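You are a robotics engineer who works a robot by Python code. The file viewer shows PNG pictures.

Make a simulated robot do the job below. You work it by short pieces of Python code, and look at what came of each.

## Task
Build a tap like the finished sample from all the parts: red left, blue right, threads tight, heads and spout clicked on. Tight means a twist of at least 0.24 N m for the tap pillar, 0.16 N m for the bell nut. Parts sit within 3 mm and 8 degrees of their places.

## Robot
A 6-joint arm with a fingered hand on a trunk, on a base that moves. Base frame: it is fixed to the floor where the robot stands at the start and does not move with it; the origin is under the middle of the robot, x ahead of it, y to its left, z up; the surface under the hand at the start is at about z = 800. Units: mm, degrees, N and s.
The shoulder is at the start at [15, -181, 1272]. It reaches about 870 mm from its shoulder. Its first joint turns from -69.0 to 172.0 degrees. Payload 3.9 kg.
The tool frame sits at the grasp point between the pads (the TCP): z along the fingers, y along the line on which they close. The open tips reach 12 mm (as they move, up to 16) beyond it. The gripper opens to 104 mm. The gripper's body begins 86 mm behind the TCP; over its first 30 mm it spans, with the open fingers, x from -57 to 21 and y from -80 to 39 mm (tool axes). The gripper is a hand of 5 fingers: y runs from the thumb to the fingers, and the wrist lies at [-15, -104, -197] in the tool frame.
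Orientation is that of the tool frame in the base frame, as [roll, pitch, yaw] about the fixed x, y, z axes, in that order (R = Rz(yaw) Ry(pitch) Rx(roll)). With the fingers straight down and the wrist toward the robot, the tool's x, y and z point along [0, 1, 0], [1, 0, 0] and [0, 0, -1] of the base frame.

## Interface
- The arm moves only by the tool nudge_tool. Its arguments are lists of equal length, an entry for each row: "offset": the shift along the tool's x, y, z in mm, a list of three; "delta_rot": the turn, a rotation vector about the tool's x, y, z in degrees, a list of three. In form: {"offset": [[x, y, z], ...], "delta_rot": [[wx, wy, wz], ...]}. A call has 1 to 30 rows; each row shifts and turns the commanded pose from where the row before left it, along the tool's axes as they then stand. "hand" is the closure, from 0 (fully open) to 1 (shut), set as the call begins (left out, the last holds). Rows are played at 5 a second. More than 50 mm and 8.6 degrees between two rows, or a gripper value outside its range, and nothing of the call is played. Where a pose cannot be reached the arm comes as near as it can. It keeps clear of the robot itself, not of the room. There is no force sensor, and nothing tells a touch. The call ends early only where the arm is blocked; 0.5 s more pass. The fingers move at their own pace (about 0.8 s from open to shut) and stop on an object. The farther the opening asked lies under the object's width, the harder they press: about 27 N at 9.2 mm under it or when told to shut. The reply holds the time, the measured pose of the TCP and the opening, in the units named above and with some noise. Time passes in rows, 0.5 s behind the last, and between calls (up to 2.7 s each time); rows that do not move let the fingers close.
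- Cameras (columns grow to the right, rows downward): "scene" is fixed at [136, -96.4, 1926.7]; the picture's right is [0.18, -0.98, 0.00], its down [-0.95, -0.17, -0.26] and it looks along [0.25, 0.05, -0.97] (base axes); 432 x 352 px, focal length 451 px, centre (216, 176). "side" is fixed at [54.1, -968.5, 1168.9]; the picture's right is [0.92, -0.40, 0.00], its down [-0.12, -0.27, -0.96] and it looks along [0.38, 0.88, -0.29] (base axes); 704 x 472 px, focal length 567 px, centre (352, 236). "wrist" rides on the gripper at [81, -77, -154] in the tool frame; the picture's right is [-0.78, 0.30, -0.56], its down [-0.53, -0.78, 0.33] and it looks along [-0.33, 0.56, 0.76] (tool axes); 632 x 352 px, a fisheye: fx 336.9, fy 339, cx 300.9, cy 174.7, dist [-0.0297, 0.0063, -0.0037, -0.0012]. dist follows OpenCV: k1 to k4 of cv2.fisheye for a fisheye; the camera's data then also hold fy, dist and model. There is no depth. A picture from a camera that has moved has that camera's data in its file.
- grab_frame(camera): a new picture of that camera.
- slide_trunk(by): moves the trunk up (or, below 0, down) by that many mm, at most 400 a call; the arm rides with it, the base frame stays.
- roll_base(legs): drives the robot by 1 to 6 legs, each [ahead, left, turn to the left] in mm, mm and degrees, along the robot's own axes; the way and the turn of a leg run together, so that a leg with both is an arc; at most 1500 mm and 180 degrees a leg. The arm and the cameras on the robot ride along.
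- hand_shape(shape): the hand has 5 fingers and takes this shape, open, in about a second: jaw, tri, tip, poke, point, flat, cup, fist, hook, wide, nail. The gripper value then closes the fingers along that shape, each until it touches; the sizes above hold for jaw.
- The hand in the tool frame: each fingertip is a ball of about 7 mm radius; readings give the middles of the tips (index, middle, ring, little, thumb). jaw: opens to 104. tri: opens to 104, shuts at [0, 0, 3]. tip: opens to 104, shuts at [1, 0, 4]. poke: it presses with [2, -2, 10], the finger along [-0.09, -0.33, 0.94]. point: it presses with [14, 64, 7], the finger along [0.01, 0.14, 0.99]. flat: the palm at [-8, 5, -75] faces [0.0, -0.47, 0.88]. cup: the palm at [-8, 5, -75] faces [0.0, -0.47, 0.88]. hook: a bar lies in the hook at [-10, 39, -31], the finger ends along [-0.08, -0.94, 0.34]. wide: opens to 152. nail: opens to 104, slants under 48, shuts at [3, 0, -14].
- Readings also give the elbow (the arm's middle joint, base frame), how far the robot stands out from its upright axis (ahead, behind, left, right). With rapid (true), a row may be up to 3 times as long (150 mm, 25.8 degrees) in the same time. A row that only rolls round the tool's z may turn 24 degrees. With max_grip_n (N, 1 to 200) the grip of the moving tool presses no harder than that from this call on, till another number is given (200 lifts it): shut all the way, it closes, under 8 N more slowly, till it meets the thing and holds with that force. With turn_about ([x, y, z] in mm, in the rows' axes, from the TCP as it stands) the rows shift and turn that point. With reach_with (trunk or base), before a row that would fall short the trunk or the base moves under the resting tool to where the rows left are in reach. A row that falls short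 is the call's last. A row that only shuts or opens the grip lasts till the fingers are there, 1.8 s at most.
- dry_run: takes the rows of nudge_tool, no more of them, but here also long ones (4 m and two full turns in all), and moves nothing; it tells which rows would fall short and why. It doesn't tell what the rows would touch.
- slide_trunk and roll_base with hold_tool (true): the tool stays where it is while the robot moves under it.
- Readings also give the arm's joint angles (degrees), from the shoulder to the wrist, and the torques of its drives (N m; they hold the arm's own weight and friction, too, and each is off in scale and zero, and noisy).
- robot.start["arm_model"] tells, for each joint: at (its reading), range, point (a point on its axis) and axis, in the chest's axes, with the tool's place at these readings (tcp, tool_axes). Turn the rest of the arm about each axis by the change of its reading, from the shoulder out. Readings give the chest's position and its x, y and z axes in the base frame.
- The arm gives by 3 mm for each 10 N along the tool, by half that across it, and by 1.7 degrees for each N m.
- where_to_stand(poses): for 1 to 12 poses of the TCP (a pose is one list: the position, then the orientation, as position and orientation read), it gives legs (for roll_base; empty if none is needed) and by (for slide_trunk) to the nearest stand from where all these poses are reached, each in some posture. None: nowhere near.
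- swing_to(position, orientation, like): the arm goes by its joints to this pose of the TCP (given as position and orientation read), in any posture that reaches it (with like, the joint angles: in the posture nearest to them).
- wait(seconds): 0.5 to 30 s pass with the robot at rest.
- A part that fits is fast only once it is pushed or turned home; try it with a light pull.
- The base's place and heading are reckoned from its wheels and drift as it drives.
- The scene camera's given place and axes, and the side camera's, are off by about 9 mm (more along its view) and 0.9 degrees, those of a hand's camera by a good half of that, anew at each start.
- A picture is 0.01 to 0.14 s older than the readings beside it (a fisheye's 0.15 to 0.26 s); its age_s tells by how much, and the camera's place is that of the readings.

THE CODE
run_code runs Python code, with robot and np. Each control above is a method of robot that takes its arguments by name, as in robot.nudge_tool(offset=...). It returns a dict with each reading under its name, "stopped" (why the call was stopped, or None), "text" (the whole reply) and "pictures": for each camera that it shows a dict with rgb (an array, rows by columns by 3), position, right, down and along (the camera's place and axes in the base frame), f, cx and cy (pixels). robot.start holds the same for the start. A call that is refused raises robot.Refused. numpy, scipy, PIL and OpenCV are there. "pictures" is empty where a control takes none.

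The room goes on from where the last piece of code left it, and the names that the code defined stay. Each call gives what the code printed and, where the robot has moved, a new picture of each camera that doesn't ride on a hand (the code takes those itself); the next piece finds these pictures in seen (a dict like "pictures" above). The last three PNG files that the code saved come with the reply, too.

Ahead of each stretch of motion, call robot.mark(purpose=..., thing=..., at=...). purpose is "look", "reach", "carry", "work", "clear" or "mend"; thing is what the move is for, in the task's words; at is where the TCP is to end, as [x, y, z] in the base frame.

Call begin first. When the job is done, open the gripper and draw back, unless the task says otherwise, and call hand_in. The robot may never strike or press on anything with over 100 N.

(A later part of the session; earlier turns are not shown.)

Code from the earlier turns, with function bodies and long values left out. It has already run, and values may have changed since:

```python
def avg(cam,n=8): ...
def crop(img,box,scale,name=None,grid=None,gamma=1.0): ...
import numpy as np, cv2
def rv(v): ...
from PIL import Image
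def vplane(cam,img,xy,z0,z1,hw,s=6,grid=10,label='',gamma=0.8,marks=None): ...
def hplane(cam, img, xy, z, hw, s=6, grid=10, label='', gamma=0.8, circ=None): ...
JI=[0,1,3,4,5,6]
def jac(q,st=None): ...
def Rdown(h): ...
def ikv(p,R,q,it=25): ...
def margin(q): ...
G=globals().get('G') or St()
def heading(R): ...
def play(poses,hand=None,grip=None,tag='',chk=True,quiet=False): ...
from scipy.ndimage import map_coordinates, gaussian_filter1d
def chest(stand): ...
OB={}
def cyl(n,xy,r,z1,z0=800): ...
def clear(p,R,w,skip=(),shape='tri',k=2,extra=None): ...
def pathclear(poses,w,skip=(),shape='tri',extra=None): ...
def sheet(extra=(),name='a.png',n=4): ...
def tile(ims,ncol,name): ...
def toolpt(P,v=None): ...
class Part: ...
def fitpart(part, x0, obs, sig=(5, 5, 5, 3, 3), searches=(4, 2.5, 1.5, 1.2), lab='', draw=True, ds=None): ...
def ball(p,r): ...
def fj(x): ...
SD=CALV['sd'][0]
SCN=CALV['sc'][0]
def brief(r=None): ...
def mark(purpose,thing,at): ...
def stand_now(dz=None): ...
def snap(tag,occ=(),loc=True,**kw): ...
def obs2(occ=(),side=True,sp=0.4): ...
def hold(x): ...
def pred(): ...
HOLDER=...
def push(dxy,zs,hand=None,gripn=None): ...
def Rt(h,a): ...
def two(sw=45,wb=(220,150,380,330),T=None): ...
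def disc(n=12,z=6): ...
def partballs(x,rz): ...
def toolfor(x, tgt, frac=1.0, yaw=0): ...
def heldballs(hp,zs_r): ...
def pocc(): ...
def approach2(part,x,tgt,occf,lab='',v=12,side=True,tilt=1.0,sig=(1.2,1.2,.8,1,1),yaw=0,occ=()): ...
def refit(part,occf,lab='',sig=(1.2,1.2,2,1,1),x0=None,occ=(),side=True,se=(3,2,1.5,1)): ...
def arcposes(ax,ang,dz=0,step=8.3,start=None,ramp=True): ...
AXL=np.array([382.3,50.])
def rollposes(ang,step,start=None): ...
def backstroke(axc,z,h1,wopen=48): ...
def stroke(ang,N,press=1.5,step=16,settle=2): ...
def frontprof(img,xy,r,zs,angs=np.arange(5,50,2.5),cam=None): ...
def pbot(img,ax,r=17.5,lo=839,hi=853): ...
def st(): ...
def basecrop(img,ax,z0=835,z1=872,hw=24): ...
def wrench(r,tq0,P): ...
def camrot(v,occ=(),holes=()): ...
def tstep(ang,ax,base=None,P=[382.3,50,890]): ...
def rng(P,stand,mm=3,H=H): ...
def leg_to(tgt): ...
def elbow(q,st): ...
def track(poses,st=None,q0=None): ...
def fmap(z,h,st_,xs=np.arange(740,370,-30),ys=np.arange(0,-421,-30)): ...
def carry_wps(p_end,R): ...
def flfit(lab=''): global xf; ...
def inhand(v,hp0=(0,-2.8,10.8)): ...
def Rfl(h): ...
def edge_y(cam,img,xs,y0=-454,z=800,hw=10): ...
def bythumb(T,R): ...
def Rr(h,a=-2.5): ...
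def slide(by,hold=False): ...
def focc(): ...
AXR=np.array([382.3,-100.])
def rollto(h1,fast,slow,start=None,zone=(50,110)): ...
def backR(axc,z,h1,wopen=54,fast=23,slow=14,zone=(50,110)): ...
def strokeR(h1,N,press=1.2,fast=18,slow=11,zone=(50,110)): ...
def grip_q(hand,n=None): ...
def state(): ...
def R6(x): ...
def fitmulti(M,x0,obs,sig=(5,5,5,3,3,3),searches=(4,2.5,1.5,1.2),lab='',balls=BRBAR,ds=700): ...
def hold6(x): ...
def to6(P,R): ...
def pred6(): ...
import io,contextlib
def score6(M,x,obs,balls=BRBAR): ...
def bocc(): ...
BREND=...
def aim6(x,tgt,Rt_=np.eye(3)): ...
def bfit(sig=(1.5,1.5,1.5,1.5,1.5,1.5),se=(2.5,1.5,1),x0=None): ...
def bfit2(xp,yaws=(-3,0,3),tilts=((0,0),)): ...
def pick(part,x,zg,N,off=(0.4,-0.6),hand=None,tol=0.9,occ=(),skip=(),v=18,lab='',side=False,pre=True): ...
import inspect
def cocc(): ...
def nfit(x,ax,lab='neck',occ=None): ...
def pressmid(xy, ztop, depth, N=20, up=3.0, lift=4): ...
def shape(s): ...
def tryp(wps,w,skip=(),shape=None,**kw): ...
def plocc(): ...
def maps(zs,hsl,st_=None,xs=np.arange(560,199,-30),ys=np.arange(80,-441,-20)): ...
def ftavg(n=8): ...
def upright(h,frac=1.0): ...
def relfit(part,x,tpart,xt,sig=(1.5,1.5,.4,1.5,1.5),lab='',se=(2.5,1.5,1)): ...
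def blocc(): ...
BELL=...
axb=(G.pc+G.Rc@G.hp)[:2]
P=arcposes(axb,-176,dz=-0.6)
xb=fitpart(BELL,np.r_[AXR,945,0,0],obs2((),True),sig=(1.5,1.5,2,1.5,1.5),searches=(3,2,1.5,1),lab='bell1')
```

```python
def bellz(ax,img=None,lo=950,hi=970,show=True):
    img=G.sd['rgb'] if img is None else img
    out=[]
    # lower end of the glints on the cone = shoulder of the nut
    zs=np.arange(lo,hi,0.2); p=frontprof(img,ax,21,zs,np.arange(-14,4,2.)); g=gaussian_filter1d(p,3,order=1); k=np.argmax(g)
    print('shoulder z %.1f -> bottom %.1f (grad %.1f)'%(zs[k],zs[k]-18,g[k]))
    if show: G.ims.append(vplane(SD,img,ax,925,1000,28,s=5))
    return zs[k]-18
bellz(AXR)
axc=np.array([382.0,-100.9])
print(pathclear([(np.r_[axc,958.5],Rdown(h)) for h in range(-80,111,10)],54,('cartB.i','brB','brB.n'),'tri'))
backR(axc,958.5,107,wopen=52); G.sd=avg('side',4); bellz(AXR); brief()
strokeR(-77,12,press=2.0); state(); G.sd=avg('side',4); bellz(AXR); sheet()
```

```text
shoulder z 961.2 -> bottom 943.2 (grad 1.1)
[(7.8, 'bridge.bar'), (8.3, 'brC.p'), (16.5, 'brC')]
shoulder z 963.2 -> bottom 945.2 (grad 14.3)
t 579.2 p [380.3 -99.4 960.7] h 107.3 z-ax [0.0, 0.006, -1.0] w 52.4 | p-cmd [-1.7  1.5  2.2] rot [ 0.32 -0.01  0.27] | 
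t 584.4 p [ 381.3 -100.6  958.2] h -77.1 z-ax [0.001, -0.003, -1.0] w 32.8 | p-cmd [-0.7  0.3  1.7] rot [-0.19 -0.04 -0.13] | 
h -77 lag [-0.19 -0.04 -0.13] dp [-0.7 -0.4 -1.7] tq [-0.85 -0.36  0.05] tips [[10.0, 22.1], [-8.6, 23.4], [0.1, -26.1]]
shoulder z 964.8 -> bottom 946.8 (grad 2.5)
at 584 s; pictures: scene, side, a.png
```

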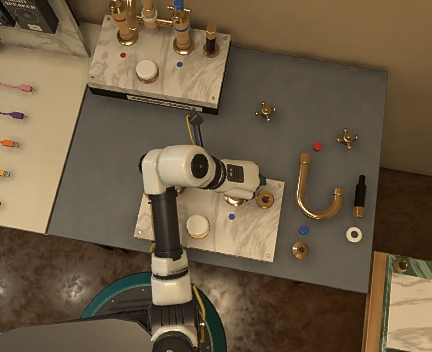

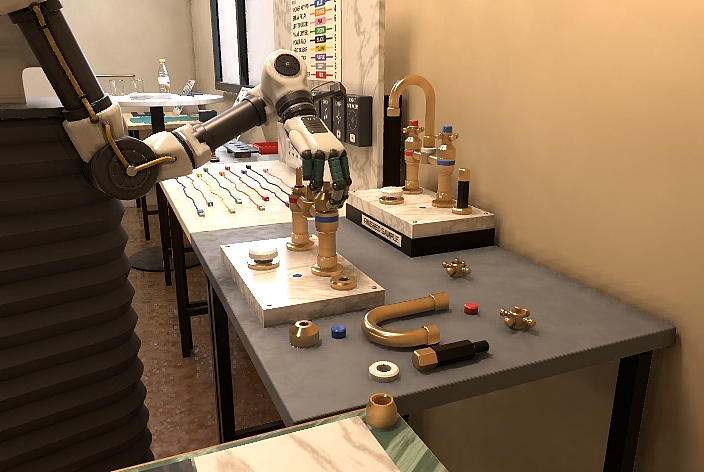

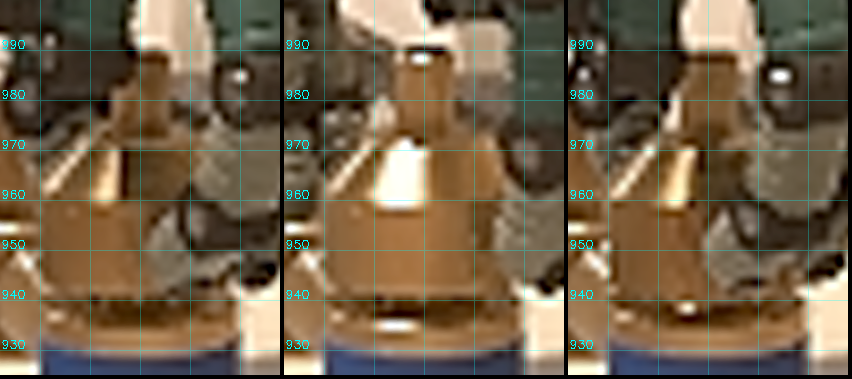

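```python
def bellz(ax,img=None,lo=950,hi=970,show=True,angs=np.arange(-22,0,2.)):
    img=G.sd['rgb'] if img is None else img
    zs=np.arange(lo,hi,0.2); p=frontprof(img,ax,21,zs,angs); g=gaussian_filter1d(p,3,order=1); k=np.argmax(g)
    print('shoulder z %.1f -> bottom %.1f (grad %.1f)'%(zs[k],zs[k]-18,g[k]))
    if show: G.ims.append(vplane(SD,img,ax,925,1000,28,s=5))
    return zs[k]-18
zb=944.4
for k in range(2):
    backR(axc,zb+12.3,107,wopen=50); G.sd=avg('side',3); z_=bellz(AXR)
    strokeR(-77,12,press=1.8); state(); zb=min(zb,z_)-0.9
sheet()
```

```text
shoulder z 963.2 -> bottom 945.2 (grad 21.0)
t 593.1 p [ 381.4 -101.   957.4] h -77.2 z-ax [-0.005, -0.003, -1.0] w 31.1 | p-cmd [-0.6 -0.1  2.5] rot [-0.16  0.27 -0.23] | 
h -77 lag [-0.16  0.27 -0.23] dp [-0.7 -0.  -2.5] tq [-0.83 -0.23  0.05] tips [[8.3, 20.3], [-9.7, 22.3], [1.4, -27.0]]
shoulder z 961.6 -> bottom 943.6 (grad 15.6)
t 602.2 p [ 382.1 -100.7  956.6] h -76.9 z-ax [-0.003, -0.002, -1.0] w 33.8 | p-cmd [0.1 0.2 2.6] rot [-0.14  0.17  0.07] | 
h -77 lag [-0.14  0.17  0.07] dp [ 0.1 -0.1 -2.6] tq [-0.82  0.53  0.23] tips [[9.3, 22.5], [-9.5, 22.7], [0.2, -26.0]]
at 602 s; pictures: scene, side, a.png
```

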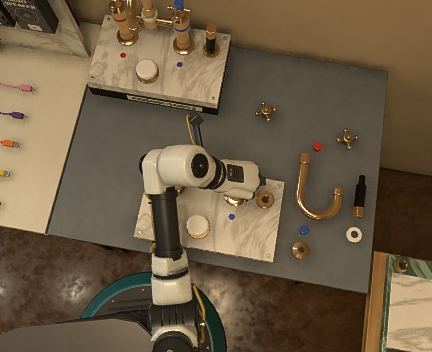

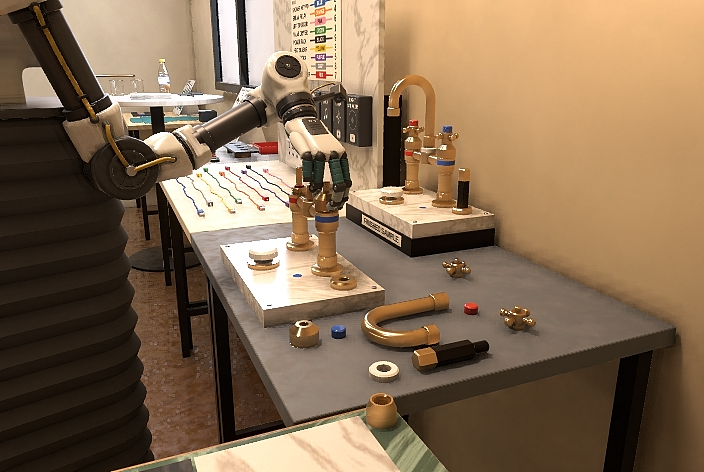

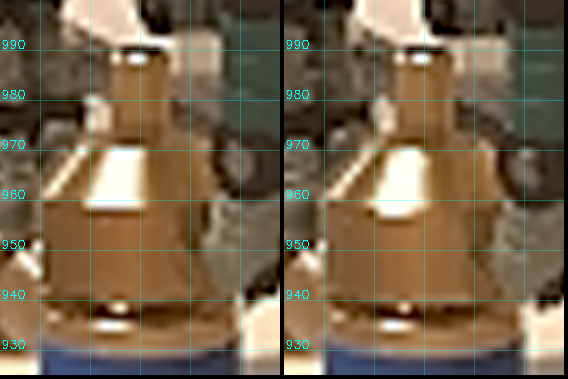

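```python
def bmeas(ax,zb):
    snap('bell',[ball(np.r_[ax,zb+12],27),ball(np.r_[ax,975],16)]) if False else None
    with contextlib.redirect_stdout(io.StringIO()):
        snap('bell',[ball(np.r_[ax,zb+12],27),ball(np.r_[ax,975],16)])
        x=fitpart(BELL,np.r_[ax,zb,0,0],obs2((),True),sig=(1,1,1.5,.5,.5),searches=(2.5,1.5,1),lab='bell',draw=False)
    print('bell fit',x.round(2),'in tool',toolpt(x[:3]).round(1)); return x[2]
zb=943.0
for k in range(2):
    backR(axc,zb+12.3,107,wopen=50); z1=bmeas(AXR,zb); z_=bellz(AXR)
    strokeR(-77,12,press=1.8); state(); zb=z1-0.9
sheet()
```

```text
bell fit [382.99 -99.54 943.08   0.04  -0.02] in tool [-0.8 -0.6 13.6]
shoulder z 961.4 -> bottom 943.4 (grad 21.1)
t 611.0 p [ 380.8 -100.2  956.8] h -77.2 z-ax [-0.001, -0.004, -1.0] w 33.4 | p-cmd [-1.2  0.7  3.3] rot [-0.22  0.05 -0.23] | 
h -77 lag [-0.22  0.05 -0.23] dp [-1.  -1.  -3.3] tq [-0.97 -0.11  0.06] tips [[8.9, 22.7], [-8.8, 22.8], [-0.3, -25.4]]
bell fit [ 382.33 -100.24  942.47    0.19    0.05] in tool [ 0.7 -0.8 13.5]
shoulder z 960.6 -> bottom 942.6 (grad 12.7)
t 619.7 p [378.9 -99.9 954.7] h -76.9 z-ax [-0.003, -0.004, -1.0] w 32.7 | p-cmd [-3.1  1.   2. ] rot [-0.24  0.15  0.07] | 
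h -77 lag [-0.24  0.15  0.07] dp [-2.7 -1.7 -2. ] tq [-0.62 -0.1   0.08] tips [[9.5, 23.1], [-8.0, 22.8], [0.2, -25.4]]
at 620 s; pictures: scene, side, a.png
```

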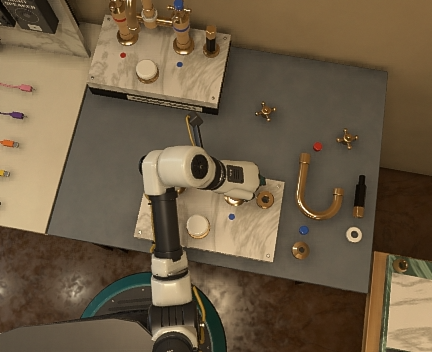

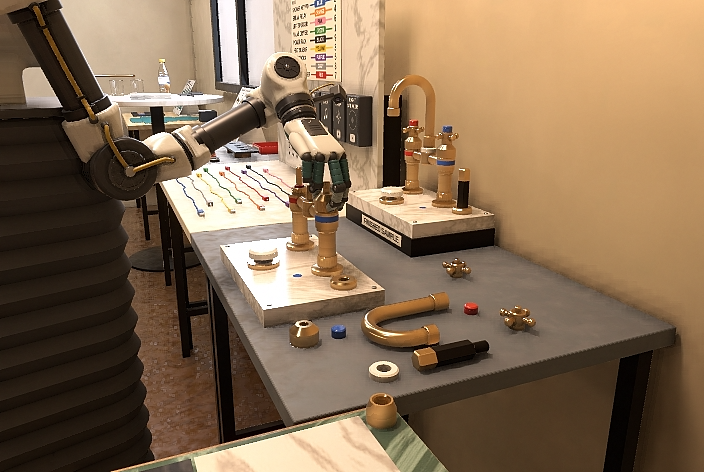

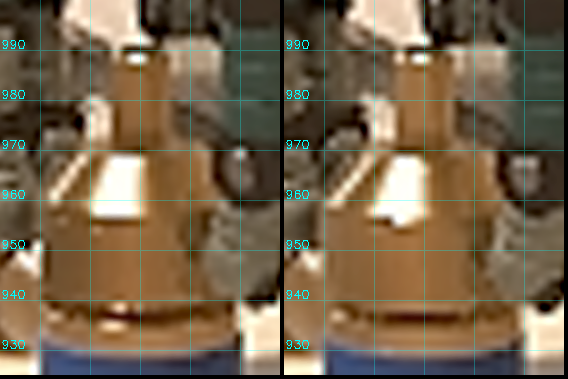

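```python
sd=avg('side',12)
ims=[vplane(SD,sd['rgb'],[742.3,100],945,1060,32,s=7,grid=5),vplane(SD,sd['rgb'],[742.3,250],945,1060,32,s=7,grid=5),vplane(SD,sd['rgb'],AXL,905,1020,32,s=7,grid=5)]
tile(ims,3,'a.png')
for ax in ([742.3,100],[742.3,250]):
    with contextlib.redirect_stdout(io.StringIO()):
        xs=fitpart(BREND,np.r_[ax,952,0,0],[(SD,sd['rgb'],[(BELL,np.r_[ax,979,0,0])],0.45)],sig=(1.5,1.5,2,.1,.1),searches=(2,1.5,1),draw=False)
        x=fitpart(BELL,np.r_[ax,979,0,0],[(SD,sd['rgb'],[],0.45)],sig=(1.5,1.5,2,.1,.1),searches=(2,1.5,1),draw=False)
    print(xs.round(1),x.round(1))
```

```text
[742.7  99.8 952.2   0.    0. ] [743.4  99.3 978.7   0.    0. ]
[742.2 250.1 952.9  -0.   -0. ] [742.7 250.  980.6  -0.    0. ]
at 620 s; pictures: a.png
```

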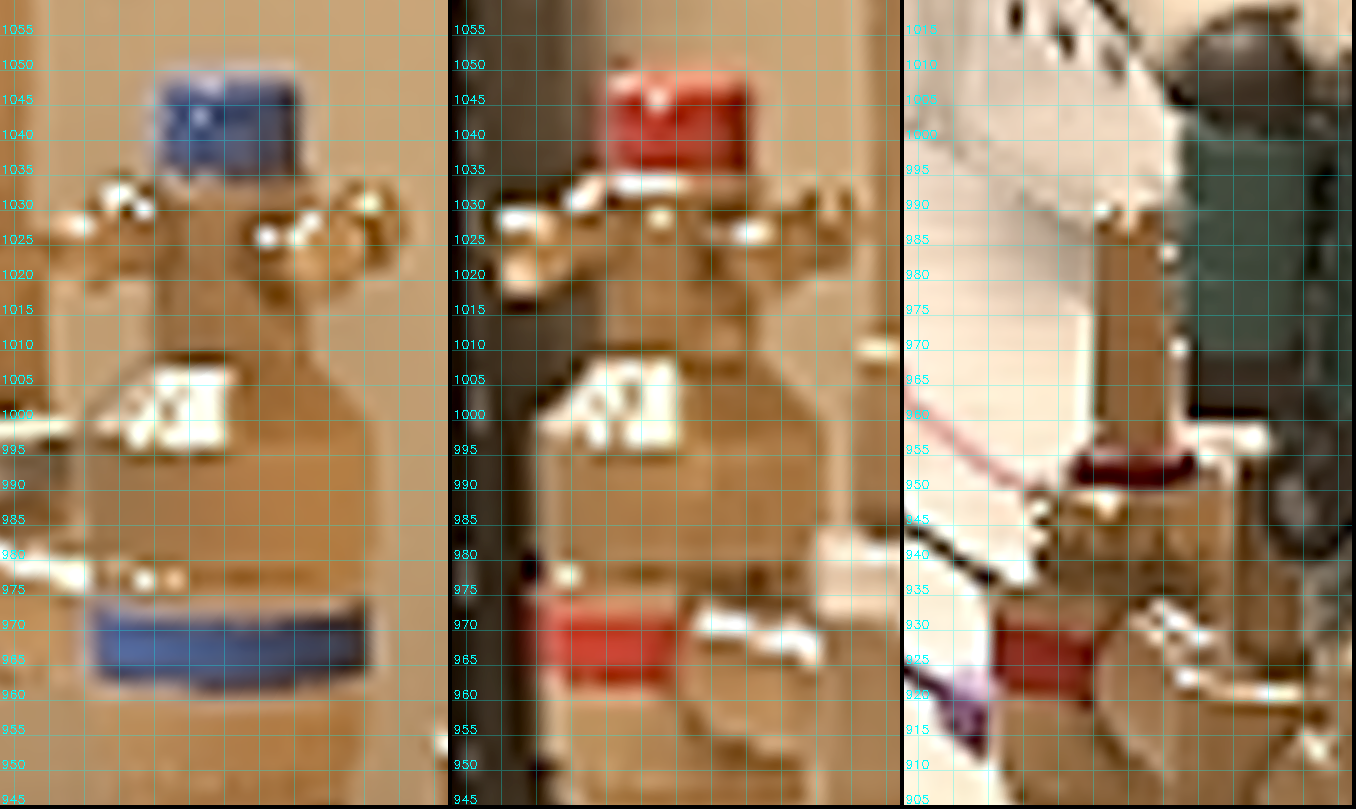

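```python
zb=941.7
backR(axc,zb+12.3,107,wopen=50); z1=bmeas(AXR,zb); z_=bellz(AXR)
strokeR(-77,12,press=1.5); state()
backR(axc,z1-0.7+12,107,wopen=50); z2=bmeas(AXR,z1-0.7); z_=bellz(AXR)
sheet()
```

```text
bell fit [383.21 -99.74 941.54   0.08   0.09] in tool [-0.4 -1.1 13.5]
shoulder z 959.8 -> bottom 941.8 (grad 20.2)
t 628.6 p [381.2 -99.5 954.4] h -77.2 z-ax [0.002, -0.007, -1.0] w 32.5 | p-cmd [-0.8  1.4  1.9] rot [-0.39 -0.09 -0.23] | 
h -77 lag [-0.39 -0.09 -0.23] dp [-0.4 -1.5 -1.9] tq [-1.   -0.24  0.12] tips [[9.4, 21.7], [-9.1, 23.2], [0.5, -26.9]]
bell fit [ 382.56 -100.03  941.24    0.11   -0.02] in tool [ 0.5 -1.3 13.5]
shoulder z 959.8 -> bottom 941.8 (grad 20.3)
at 632 s; pictures: scene, side, a.png
```

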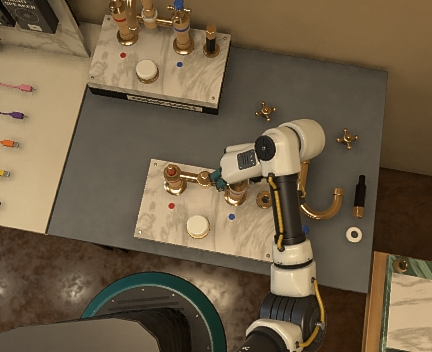

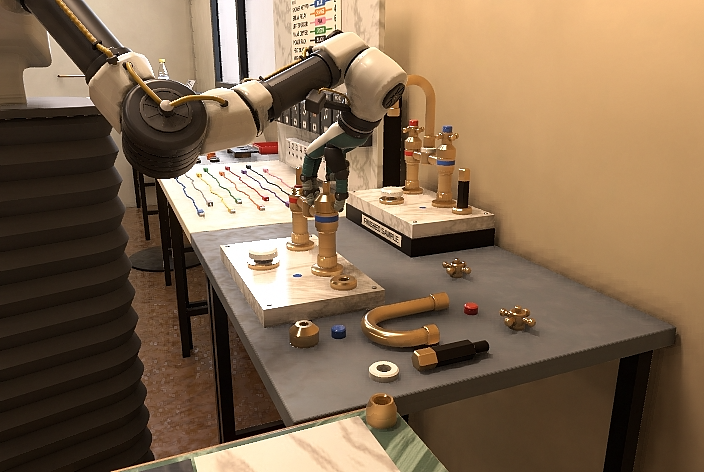

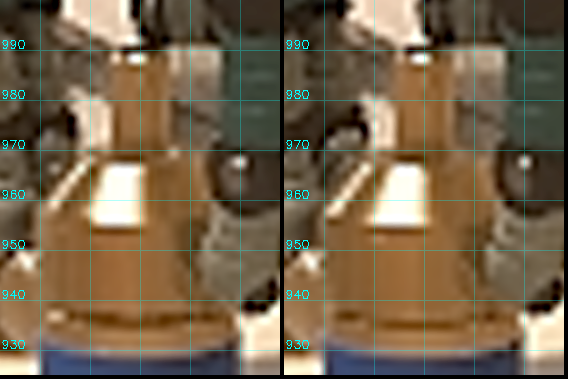

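```python
def feel(hmin,step=14,lagmax=0.33,txmin=-2.5,dzdeg=1.5/360):
    while heading(G.Rc)-step>=hmin:
        n=max(1,int(np.ceil(step/8))); P=[(G.pc-[0,0,dzdeg*step*(i+1)/n],G.Rc@rv([0,0,step*(i+1)/n])) for i in range(n)]
        play(P,chk=False,quiet=True); ft,lag,dp=state()
        if lag[2]>lagmax or ft[4,0]<txmin or abs(dp[0])>4.5: return True
    return False
grip_q(1.0,22); state()
print(feel(-78))
```

```text
h 107 lag [ 0.2   0.37 -0.23] dp [-0.2  3.6 -1.3] tq [-0.18  0.01  0.13] tips [[9.0, 21.2], [-9.0, 21.9], [0.1, -27.4]]
h 93 lag [-0.01  0.1   0.07] dp [ 0.6  3.3 -1. ] tq [-0.18  0.23  0.15] tips [[9.0, 21.2], [-9.2, 21.3], [-1.7, -26.9]]
h 79 lag [ 0.35  0.24 -0.13] dp [ 1.2  2.6 -1.1] tq [-0.19 -0.15  0.26] tips [[9.0, 21.2], [-8.9, 21.7], [-0.7, -25.7]]
h 65 lag [0.17 0.14 0.37] dp [ 0.5  0.8 -1.3] tq [-0.43  0.01  0.23] tips [[9.0, 21.2], [-8.9, 21.7], [0.6, -26.0]]
True
at 636 s; pictures: scene, side
```

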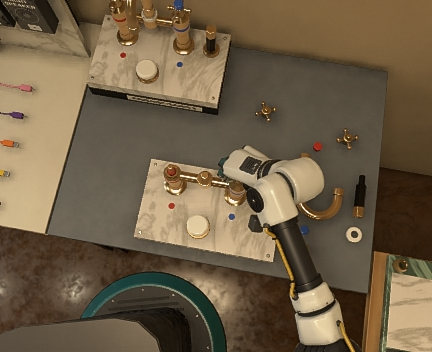

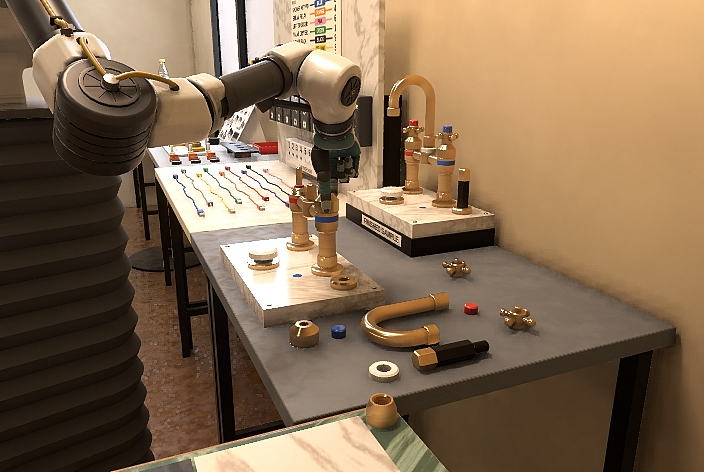

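```python
print(feel(-78,lagmax=0.55))
```

```text
h 51 lag [ 0.16 -0.13  0.17] dp [ 0.9  0.4 -1.3] tq [-0.24 -0.07  0.28] tips [[9.0, 21.2], [-8.9, 21.7], [0.6, -26.0]]
h 37 lag [ 0.08  0.06 -0.03] dp [ 1.7  0.3 -1.2] tq [-0.76  0.26  0.21] tips [[9.0, 21.2], [-9.7, 21.7], [0.7, -25.9]]
h 23 lag [-0.05 -0.13 -0.13] dp [ 1.5 -0.4 -1.2] tq [-0.78  0.4   0.27] tips [[9.0, 21.2], [-9.7, 21.7], [0.7, -25.9]]
h 9 lag [0.18 0.13 0.07] dp [-0.6 -0.4 -1.3] tq [-0.77  0.55  0.25] tips [[9.0, 21.2], [-9.7, 21.7], [0.7, -25.9]]
h -5 lag [0.02 0.2  0.17] dp [-0.7 -0.5 -1. ] tq [-0.58  0.32  0.16] tips [[9.0, 21.2], [-8.9, 21.5], [0.2, -25.9]]
h -19 lag [-0.16  0.16  0.07] dp [ 0.9 -1.4 -2.6] tq [-0.39  0.48  0.29] tips [[9.0, 21.2], [-8.7, 22.5], [0.2, -25.9]]
h -33 lag [-0.03  0.14  0.17] dp [ 0.6 -1.6 -2.6] tq [-0.92  0.61  0.16] tips [[9.0, 21.2], [-8.1, 20.6], [0.2, -25.9]]
h -47 lag [-0.07  0.07  0.07] dp [ 0.6 -2.  -2.7] tq [-1.05  0.54  0.28] tips [[9.0, 21.2], [-8.7, 21.9], [-0.4, -26.0]]
h -61 lag [ 0.14 -0.04  0.17] dp [ 1.  -0.5 -2.3] tq [-1.43  0.27  0.34] tips [[8.3, 21.0], [-8.7, 21.9], [-2.5, -26.7]]
h -75 lag [-0.12  0.07  0.37] dp [ 1.8 -2.2 -2.1] tq [-1.65 -0.89  0.24] tips [[8.3, 20.2], [-7.3, 22.9], [-0.5, -26.0]]
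False
at 645 s; pictures: scene, side
```

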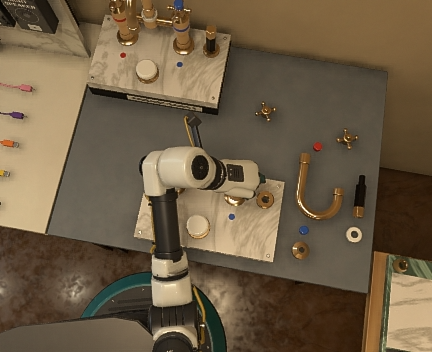

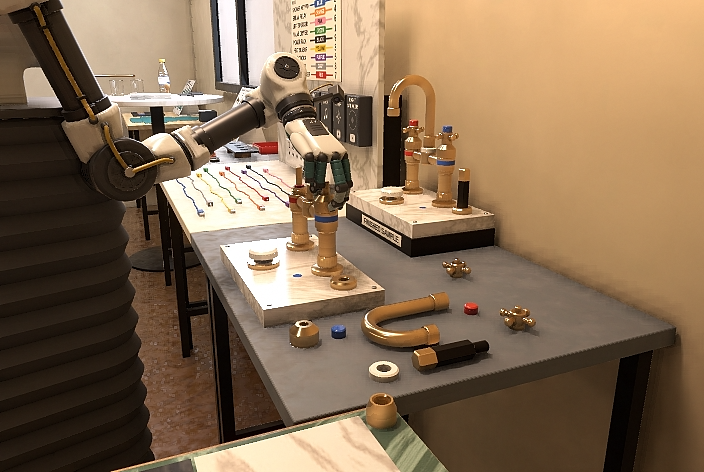

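```python
backR(axc,952.2,35,wopen=50); z2=bmeas(AXR,940.2); z_=bellz(AXR)
grip_q(1.0,24); state(); tqb=np.array(G.r['joint torques'])
for k in range(3):
    play([(G.pc,G.Rc@rv([0,0,7]))]*2,chk=False,quiet=True); ft,lag,dp=state()
    if lag[2]>0.8 or ft[4,0]<-3.5: break
sheet()
```

```text
bell fit [ 381.96 -100.51  940.41   -0.15    0.07] in tool [ 0.8  0.5 13.1]
shoulder z 958.4 -> bottom 940.4 (grad 9.6)
h 35 lag [-0.11  0.16 -0.23] dp [ 0.   0.1 -3.2] tq [-0.93  0.67  0.15] tips [[8.5, 24.0], [-9.1, 23.2], [0.1, -24.9]]
h 28 lag [0.09 0.05 0.27] dp [ 0.6 -0.3 -3.2] tq [-1.1   0.26  0.21] tips [[9.9, 22.7], [-9.8, 22.7], [-2.6, -24.0]]
h 21 lag [ 0.22 -0.02  0.57] dp [-0.1 -0.5 -2.9] tq [-0.27  0.61  0.38] tips [[9.9, 22.7], [-9.1, 23.0], [-3.9, -24.4]]
at 650 s; pictures: scene, side, a.png
```

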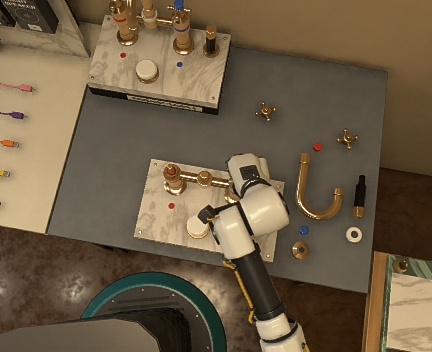

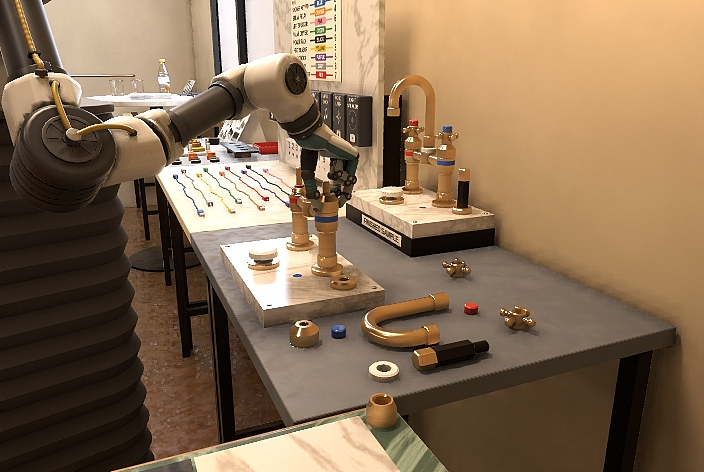

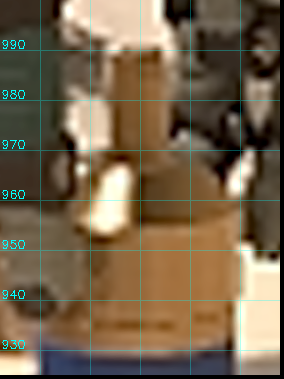

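```python
play([(G.pc,G.Rc@rv([0,0,3.5]))]*2,chk=False,quiet=True); ft,lag,dp=state()
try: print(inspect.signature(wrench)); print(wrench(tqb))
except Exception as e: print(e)
```

```text
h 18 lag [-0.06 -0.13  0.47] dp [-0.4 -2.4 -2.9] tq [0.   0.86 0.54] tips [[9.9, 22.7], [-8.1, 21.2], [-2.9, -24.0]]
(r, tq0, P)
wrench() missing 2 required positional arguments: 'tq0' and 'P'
at 651 s; pictures: scene, side
```

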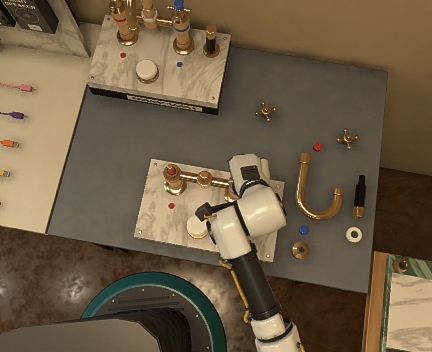

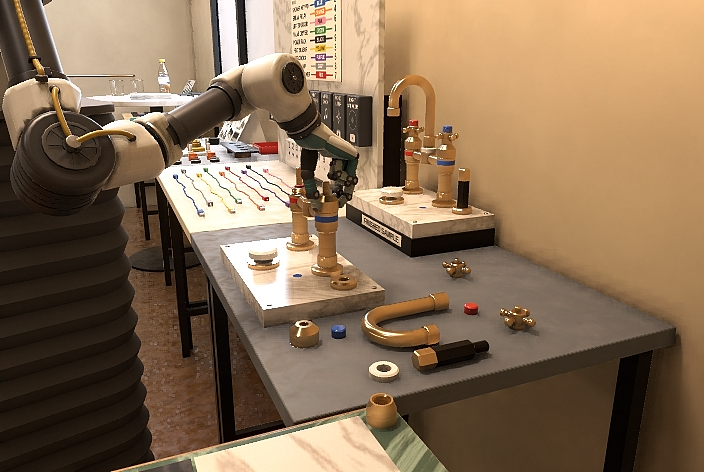

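```python
print(type(G.log[-1]), (G.log[-1].keys() if isinstance(G.log[-1],dict) else [type(e) for e in G.log[-1]]))
L=[e if isinstance(e,dict) else [k for k in e if isinstance(k,dict)][0] for e in G.log[-22:]]
for i,e in enumerate(L): print(i-22,e['time_s'],np.round(e['orientation'],1),e['joint torques'])
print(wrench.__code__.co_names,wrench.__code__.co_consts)
```

```text
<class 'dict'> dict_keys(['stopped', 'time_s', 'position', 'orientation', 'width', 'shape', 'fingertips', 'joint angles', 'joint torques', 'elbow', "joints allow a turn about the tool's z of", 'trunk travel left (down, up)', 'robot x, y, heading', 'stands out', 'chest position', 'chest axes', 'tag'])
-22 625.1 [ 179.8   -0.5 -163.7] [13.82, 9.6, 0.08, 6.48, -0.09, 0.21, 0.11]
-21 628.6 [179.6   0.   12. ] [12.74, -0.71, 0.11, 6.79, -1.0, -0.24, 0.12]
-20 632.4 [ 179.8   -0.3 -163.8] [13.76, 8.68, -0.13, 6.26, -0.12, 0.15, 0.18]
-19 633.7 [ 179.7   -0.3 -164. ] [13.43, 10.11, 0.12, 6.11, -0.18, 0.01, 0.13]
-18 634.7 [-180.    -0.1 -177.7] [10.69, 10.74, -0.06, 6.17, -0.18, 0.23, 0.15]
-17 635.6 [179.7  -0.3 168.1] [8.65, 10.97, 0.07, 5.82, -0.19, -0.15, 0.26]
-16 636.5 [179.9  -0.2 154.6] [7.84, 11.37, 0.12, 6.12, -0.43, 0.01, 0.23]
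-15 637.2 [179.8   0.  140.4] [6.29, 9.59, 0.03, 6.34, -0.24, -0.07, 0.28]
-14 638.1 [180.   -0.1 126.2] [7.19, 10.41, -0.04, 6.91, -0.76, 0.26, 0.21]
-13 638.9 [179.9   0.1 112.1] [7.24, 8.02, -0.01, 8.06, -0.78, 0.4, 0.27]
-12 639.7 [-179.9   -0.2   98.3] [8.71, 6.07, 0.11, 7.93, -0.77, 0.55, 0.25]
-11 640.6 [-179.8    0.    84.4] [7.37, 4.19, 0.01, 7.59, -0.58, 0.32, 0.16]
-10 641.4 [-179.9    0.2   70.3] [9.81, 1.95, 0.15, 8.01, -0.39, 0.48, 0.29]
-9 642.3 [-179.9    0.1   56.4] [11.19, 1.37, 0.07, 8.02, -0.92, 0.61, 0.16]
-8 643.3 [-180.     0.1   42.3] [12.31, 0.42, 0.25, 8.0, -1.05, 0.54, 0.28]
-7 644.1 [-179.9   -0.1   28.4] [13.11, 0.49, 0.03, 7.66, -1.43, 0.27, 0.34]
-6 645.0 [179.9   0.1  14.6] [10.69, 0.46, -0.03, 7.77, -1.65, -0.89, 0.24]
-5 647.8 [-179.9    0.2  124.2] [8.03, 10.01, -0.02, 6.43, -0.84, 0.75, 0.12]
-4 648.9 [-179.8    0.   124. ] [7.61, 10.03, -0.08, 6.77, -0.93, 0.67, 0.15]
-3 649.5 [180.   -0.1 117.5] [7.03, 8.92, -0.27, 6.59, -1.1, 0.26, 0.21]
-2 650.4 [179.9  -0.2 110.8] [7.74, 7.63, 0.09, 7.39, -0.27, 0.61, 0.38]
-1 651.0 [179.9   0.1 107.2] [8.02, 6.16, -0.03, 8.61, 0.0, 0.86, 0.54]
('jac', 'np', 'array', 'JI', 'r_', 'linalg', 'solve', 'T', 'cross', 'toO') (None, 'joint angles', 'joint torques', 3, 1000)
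at 651 s; pictures: none, as the robot has not moved
```

```python
tq_free=0.64*np.array(L[-13]['joint torques'])+0.36*np.array(L[-12]['joint torques'])
def twist(r,tq0,P):
    p,R,J=jac(np.array(r['joint angles']),r); d=(np.array(r['joint torques'])-np.array(tq0))[JI]
    A=np.r_[J[:3]/1000,J[3:]].T if np.abs(J[:3]).max()>20 else J.T
    W=1/np.array([.9,.9,.5,.15,.15,.06])
    # prior: forces ~8 N, tilting moments ~0.15 Nm, twist free
    Pr=np.diag(1/np.array([8,8,8,.15,.15,2]))
    M=np.r_[A*W[:,None],Pr]; w=np.linalg.lstsq(M,np.r_[d*W,np.zeros(6)],rcond=None)[0]; C=np.linalg.inv(M.T@M)
    return w.round(2),np.sqrt(np.diag(C)).round(2)
p,R,J=jac(np.array(G.r['joint angles']),G.r); print(J.round(2))
print(twist(L[-1],tq_free,None)); print(twist(L[-2],L[-13]['joint torques'],None)); print(wrench(L[-1],tq_free,np.r_[AXR,950]))
```

```text
[[ 371.75  101.34    6.45  -95.38  159.99    0.96]
 [  95.91 -307.39  244.72  188.03  114.41   37.29]
 [ 394.2   144.61  336.54  -72.51  103.84    8.94]
 [   0.25   -0.96    0.29    0.79    0.5     0.58]
 [  -0.97   -0.25   -0.78    0.52   -0.85    0.18]
 [  -0.      0.14    0.56    0.33    0.17   -0.8 ]]
(array([ 0.31,  4.07, -0.83,  0.01,  0.01, -0.15]), array([1.42, 0.94, 1.48, 0.15, 0.15, 0.11]))
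(array([ 1.98,  2.27, -3.04,  0.02,  0.04, -0.04]), array([1.42, 0.96, 1.52, 0.15, 0.15, 0.11]))
(array([ 0.3 ,  2.79, -0.31]), array([ 0.26,  0.08, -0.01]), array([[ 371.75,  101.34,    6.45,  -95.38,  159.99,    0.96],
       [  95.91, -307.39,  244.72,  188.03,  114.41,   37.29],
       [ 394.2 ,  144.61,  336.54,  -72.51,  103.84,    8.94],
       [   0.25,   -0.96,    0.29,    0.79,    0.5 ,    0.58],
       [  -0.97,   -0.25,   -0.78,    0.52,   -0.85,    0.18],
       [  -0.  ,    0.14,    0.56,    0.33,    0.17,   -0.8 ]]))
at 651 s; pictures: none, as the robot has not moved
```

```python
for k in range(3):
    play([(G.pc,G.Rc@rv([0,0,4]))]*2,chk=False,quiet=True); ft,lag,dp=state(); print(twist(G.r,L[-12]['joint torques'],None)[0])
    if lag[2]>0.75 or ft[4,0]<-4.8 or abs(dp[0])>4: break
```

```text
h 14 lag [-0.1  -0.02  0.27] dp [-0.9 -2.4 -3. ] tq [0.11 0.83 0.56] tips [[8.3, 22.9], [-8.1, 21.2], [-2.9, -24.0]]
[-1.11  4.38 -0.06  0.01 -0.01 -0.18]
h 10 lag [-0.3  -0.05  0.37] dp [-0.5 -0.5 -2.2] tq [0.13 1.01 0.68] tips [[8.1, 24.3], [-8.1, 21.2], [-1.0, -24.1]]
[ 0.41  4.66 -1.44  0.03 -0.03 -0.31]
h 6 lag [-0.1  -0.01  0.77] dp [-0.3 -0.8 -2.4] tq [-0.24  0.93  0.65] tips [[8.1, 24.3], [-8.1, 21.2], [-1.0, -24.1]]
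[-0.25  3.6   0.29  0.01 -0.04 -0.33]
at 653 s; pictures: scene, side
```

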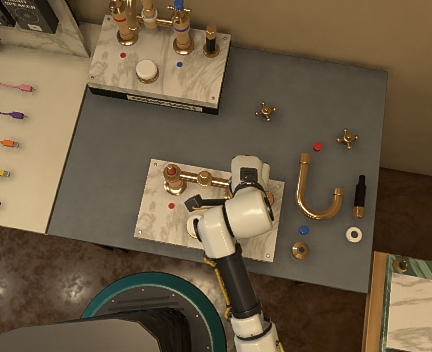

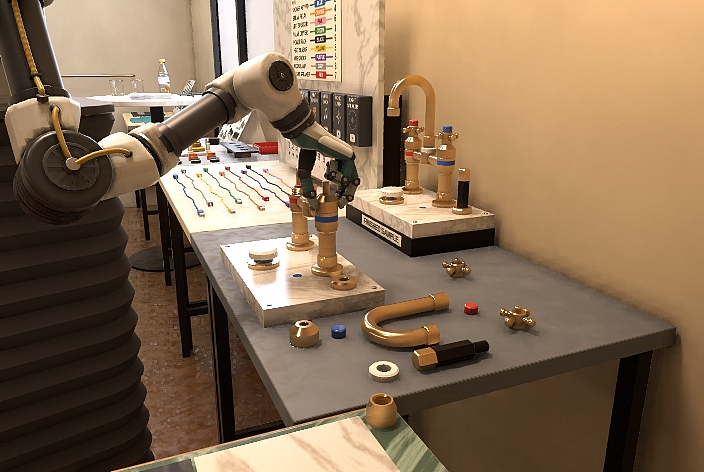

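```python
cyl('bellR.i',AXR,21,968,938)
s=avg('scene',10); sd=avg('side',10)
a=hplane(SCN,s['rgb'],[438,-410],812,75,6,grid=10)
b=vplane(SD,sd['rgb'],[741.7,26.4],865,985,30,s=7,grid=5)
c=crop(sd['rgb'],(400,330,500,385),10)
tile([a,b],2,'a.png'); Image.fromarray(c).save('b.png')
print(OB['spray'][2],OB['spray'][1][[0,-1]],OB['nbtable'],OB['holder'],HOLDER.prof)
```

```text
13 [[ 392. -410.  811.]
 [ 488. -410.  811.]] ('b', array([ -300., -1200.,     0.]), array([ 312., -460.,  835.])) ('c', array([ 382. , -173.5]), 22, 800, 842) [[ 0.   0. ]
 [11.5  0. ]
 [12.5  1. ]
 [12.5 20. ]
 [21.  20. ]
 [22.2 21. ]
 [22.2 29. ]
 [19.5 32. ]
 [10.  32. ]
 [ 8.8 30. ]
 [ 8.8  4. ]
 [ 0.   4. ]]
at 653 s; pictures: a.png, b.png
```

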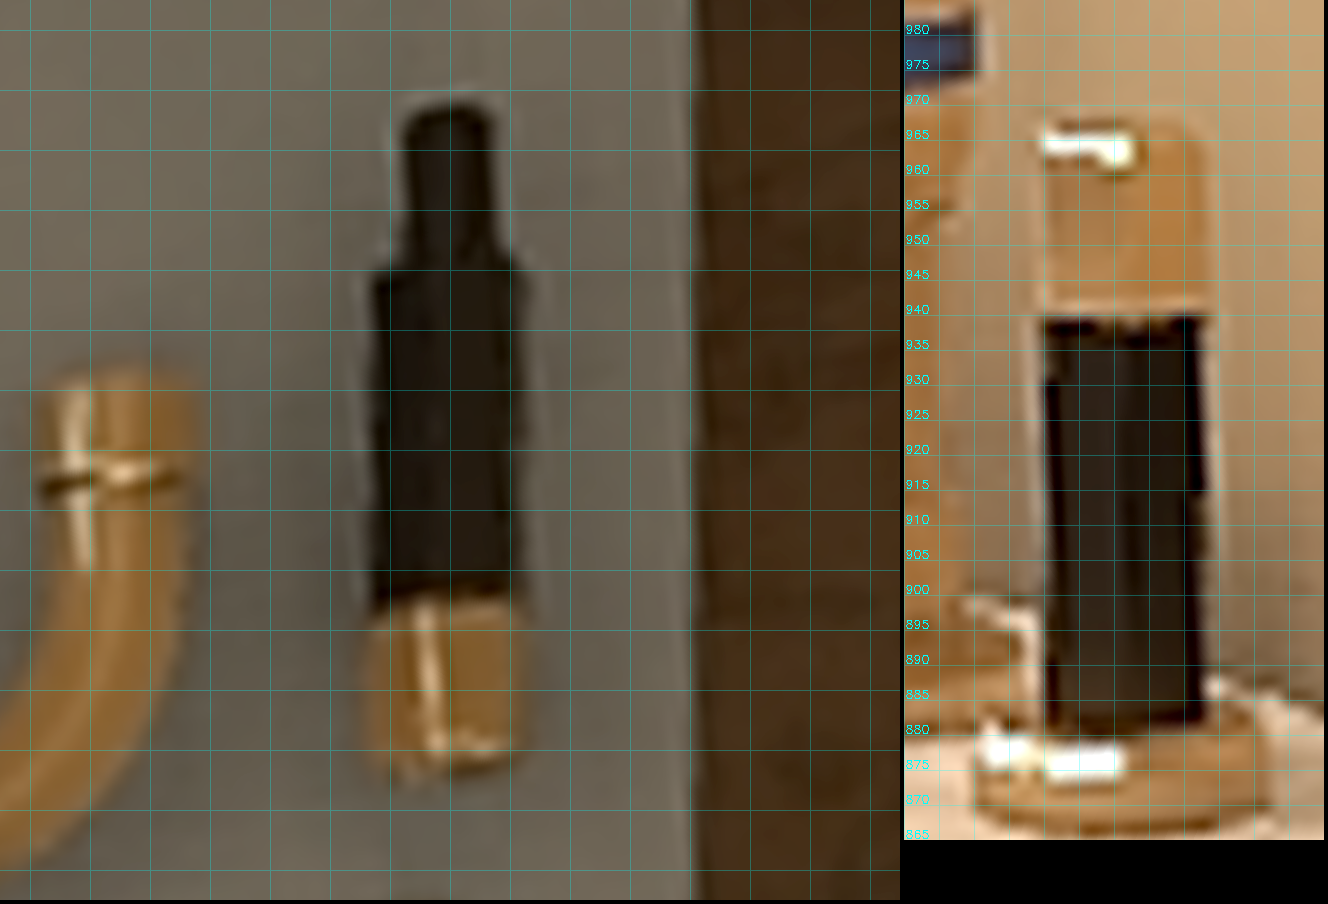

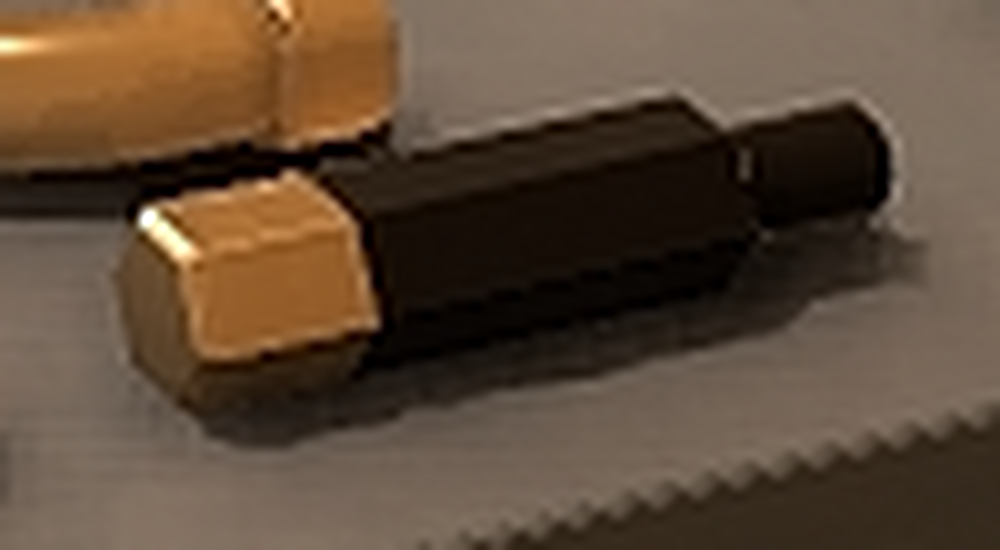

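```python
def feasM(poses,st=None,nseed=12):
    st=st or stand_now(); c,Cm=chest(st); P=np.array([p for p,R in poses],float); Rs=np.array([R for p,R in poses]); n=len(P)
    rs=np.random.RandomState(0); best=np.full(n,-30.); bq=np.zeros((n,7))
    for k in range(nseed):
        seed=np.tile([10,25,0,85,rs.uniform(-100,100),rs.uniform(-90,-20),rs.uniform(-120,120)],(n,1)).astype(float); seed[:,0]+=rs.uniform(-40,40)
        q,e=ikv((P-c)@Cm,Cm.T@Rs,seed,40); m=np.where(e<1,margin(q),-30); m=np.where(q[:,5]<0,m,np.minimum(m,-25)); u=m>best; best[u]=m[u]; bq[u]=q[u]
    return best,bq
print(robot.start['arm_model'] if False else [ (j['range']) for j in robot.start['arm_model']['joints']] if 'joints' in robot.start['arm_model'] else robot.start['arm_model'].keys())
for h,tl in [(90,(0,15,30,45)),(-90,(0,-15,-25,-35))]:
    ps=[(np.array([405,-409.7,z]),Rt(h,a)) for a in tl for z in (814,920)]
    m,q=feasM(ps)
    for i,a in enumerate(tl): print('pick h',h,'tilt',a,'margin',m[2*i:2*i+2].round(0),q[2*i][JI].round(0),clear(ps[2*i][0],ps[2*i][1],40,('spray',),'tip',3))
for h,tl in [(0,(0,-30,-45,-60,-75,-90)),(-60,(0,-45,-60,30,60)),(60,(0,-45,-60))]:
    ps=[(np.array([381.7,-173.6,z]),Rt(h,a)) for a in tl for z in (905,945)]
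    m,q=feasM(ps)
    for i,a in enumerate(tl): print('place h',h,'tilt',a,'margin',m[2*i:2*i+2].round(0),q[2*i][JI].round(0),clear(ps[2*i][0],ps[2*i][1],40,('spray',),'tip',3))
```

```text
dict_keys(['at', 'range', 'point', 'axis', 'slides', 'tcp', 'tool_axes'])
pick h 90 tilt 0 margin [-30. -30.] [0. 0. 0. 0. 0. 0.] [(-3.8, 'spout'), (2.5, 'table'), (40.5, 'ring')]
pick h 90 tilt 15 margin [-30.  12.] [0. 0. 0. 0. 0. 0.] [(-3.7, 'spout'), (2.4, 'table'), (41.5, 'ring')]
pick h 90 tilt 30 margin [-30.   6.] [0. 0. 0. 0. 0. 0.] [(-3.6, 'spout'), (2.5, 'table'), (42.5, 'ring')]
pick h 90 tilt 45 margin [-30.   2.] [0. 0. 0. 0. 0. 0.] [(-3.9, 'spout'), (3.0, 'table'), (10.2, 'nbtable')]
pick h -90 tilt 0 margin [29. 21.] [ 12.  34.  57.  -4. -76.  97.] [(2.5, 'table'), (3.7, 'spout'), (31.3, 'ring')]
pick h -90 tilt -15 margin [38. 23.] [ -1.  37.  69.  -3. -66. 113.] [(2.6, 'table'), (4.2, 'spout'), (17.7, 'ring')]
pick h -90 tilt -25 margin [38. 20.] [ -8.  37.  72.  -8. -57. 125.] [(2.8, 'table'), (4.5, 'spout'), (8.0, 'ring')]
pick h -90 tilt -35 margin [32. 19.] [-12.  37.  72. -17. -48. 140.] [(-1.8, 'ring'), (3.0, 'table'), (4.4, 'spout')]
place h 0 tilt 0 margin [29. 23.] [-16.  38. 115.  16. -63.  35.] [(41.8, 'bellR.i'), (47.5, 'cartB.i'), (51.0, 'brB')]
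place h 0 tilt -30 margin [13. -3.] [-28.  60. 108.  57. -25.  40.] [(49.1, 'brB'), (50.7, 'pil2'), (52.2, 'holder')]
place h 0 tilt -45 margin [ 9. -6.] [-26.  65.  99. 111. -21.   1.] [(48.3, 'brB'), (50.1, 'pil2'), (52.7, 'holder')]
place h 0 tilt -60 margin [16.  6.] [-18.  59.  82. 141. -38. -24.] [(44.5, 'holder'), (45.4, 'plate'), (47.8, 'brB')]
place h 0 tilt -75 margin [15.  7.] [ -9.  51.  65. 149. -56. -30.] [(30.0, 'holder'), (31.3, 'plate'), (44.8, 'spout')]
place h 0 tilt -90 margin [13.  5.] [  3.  44.  44. 151. -75. -30.] [(15.5, 'holder'), (20.5, 'plate'), (21.7, 'spout')]
place h -60 tilt 0 margin [18. 14.] [  1.  12. 104. -23. -95.  72.] [(12.8, 'bellR.i'), (16.6, 'brB'), (21.1, 'brB.n')]
place h -60 tilt -45 margin [24. 27.] [-26.  25. 110. -27. -45. 123.] [(22.8, 'brB'), (23.9, 'pil2'), (31.9, 'pil2.s')]
place h -60 tilt -60 margin [ 8. 15.] [-30.  28.  99. -56. -28. 164.] [(22.3, 'brB'), (23.6, 'pil2'), (31.6, 'pil2.s')]
place h -60 tilt 30 margin [8. 3.] [  18.    6.   78.  -40. -107.   54.] [(-7.2, 'bellR.i'), (-0.5, 'cartB.i'), (1.9, 'brB.n')]
place h -60 tilt 60 margin [5. 0.] [  34.    3.   39.  -53. -110.   49.] [(-3.9, 'brB'), (-2.3, 'bellR.i'), (3.8, 'brB.n')]
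place h 60 tilt 0 margin [19.  9.] [-10.  56. 104.  78. -58. -40.] [(9.0, 'bellR.i'), (9.1, 'brB'), (15.3, 'brB.n')]
place h 60 tilt -45 margin [8. 7.] [  35.   38.   41.   82. -107.  -52.] [(16.7, 'brB'), (18.7, 'pil2'), (26.7, 'pil2.s')]
place h 60 tilt -60 margin [-30. -30.] [0. 0. 0. 0. 0. 0.] [(17.2, 'brB'), (19.2, 'pil2'), (27.2, 'pil2.s')]
at 653 s; pictures: none, as the robot has not moved
```

```python
a=vplane(SD,sd['rgb'],[341.4,-406.1],788,825,26,s=14,grid=5)
b=vplane(SD,sd['rgb'],[742.3,175],945,1160,110,s=4,grid=10)
tile([a],1,'a.png'); Image.fromarray(b).save('b.png')
c=hplane(SCN,s['rgb'],[742.3,175],990,50,8,grid=10); Image.fromarray(c).save('c.png')
for dz in (70,40,10,-20):
    st_=stand_now(dz); print(dz,feasM([(np.array([420,-409.7,z]),Rdown(90)) for z in (814,850,880)],st_)[0].round(0))
```

```text
70 [-30. -30. -30.]
40 [-30. -30. -30.]
10 [-30. -30. -30.]
-20 [-30. -30. -30.]
at 653 s; pictures: a.png, b.png, c.png
```

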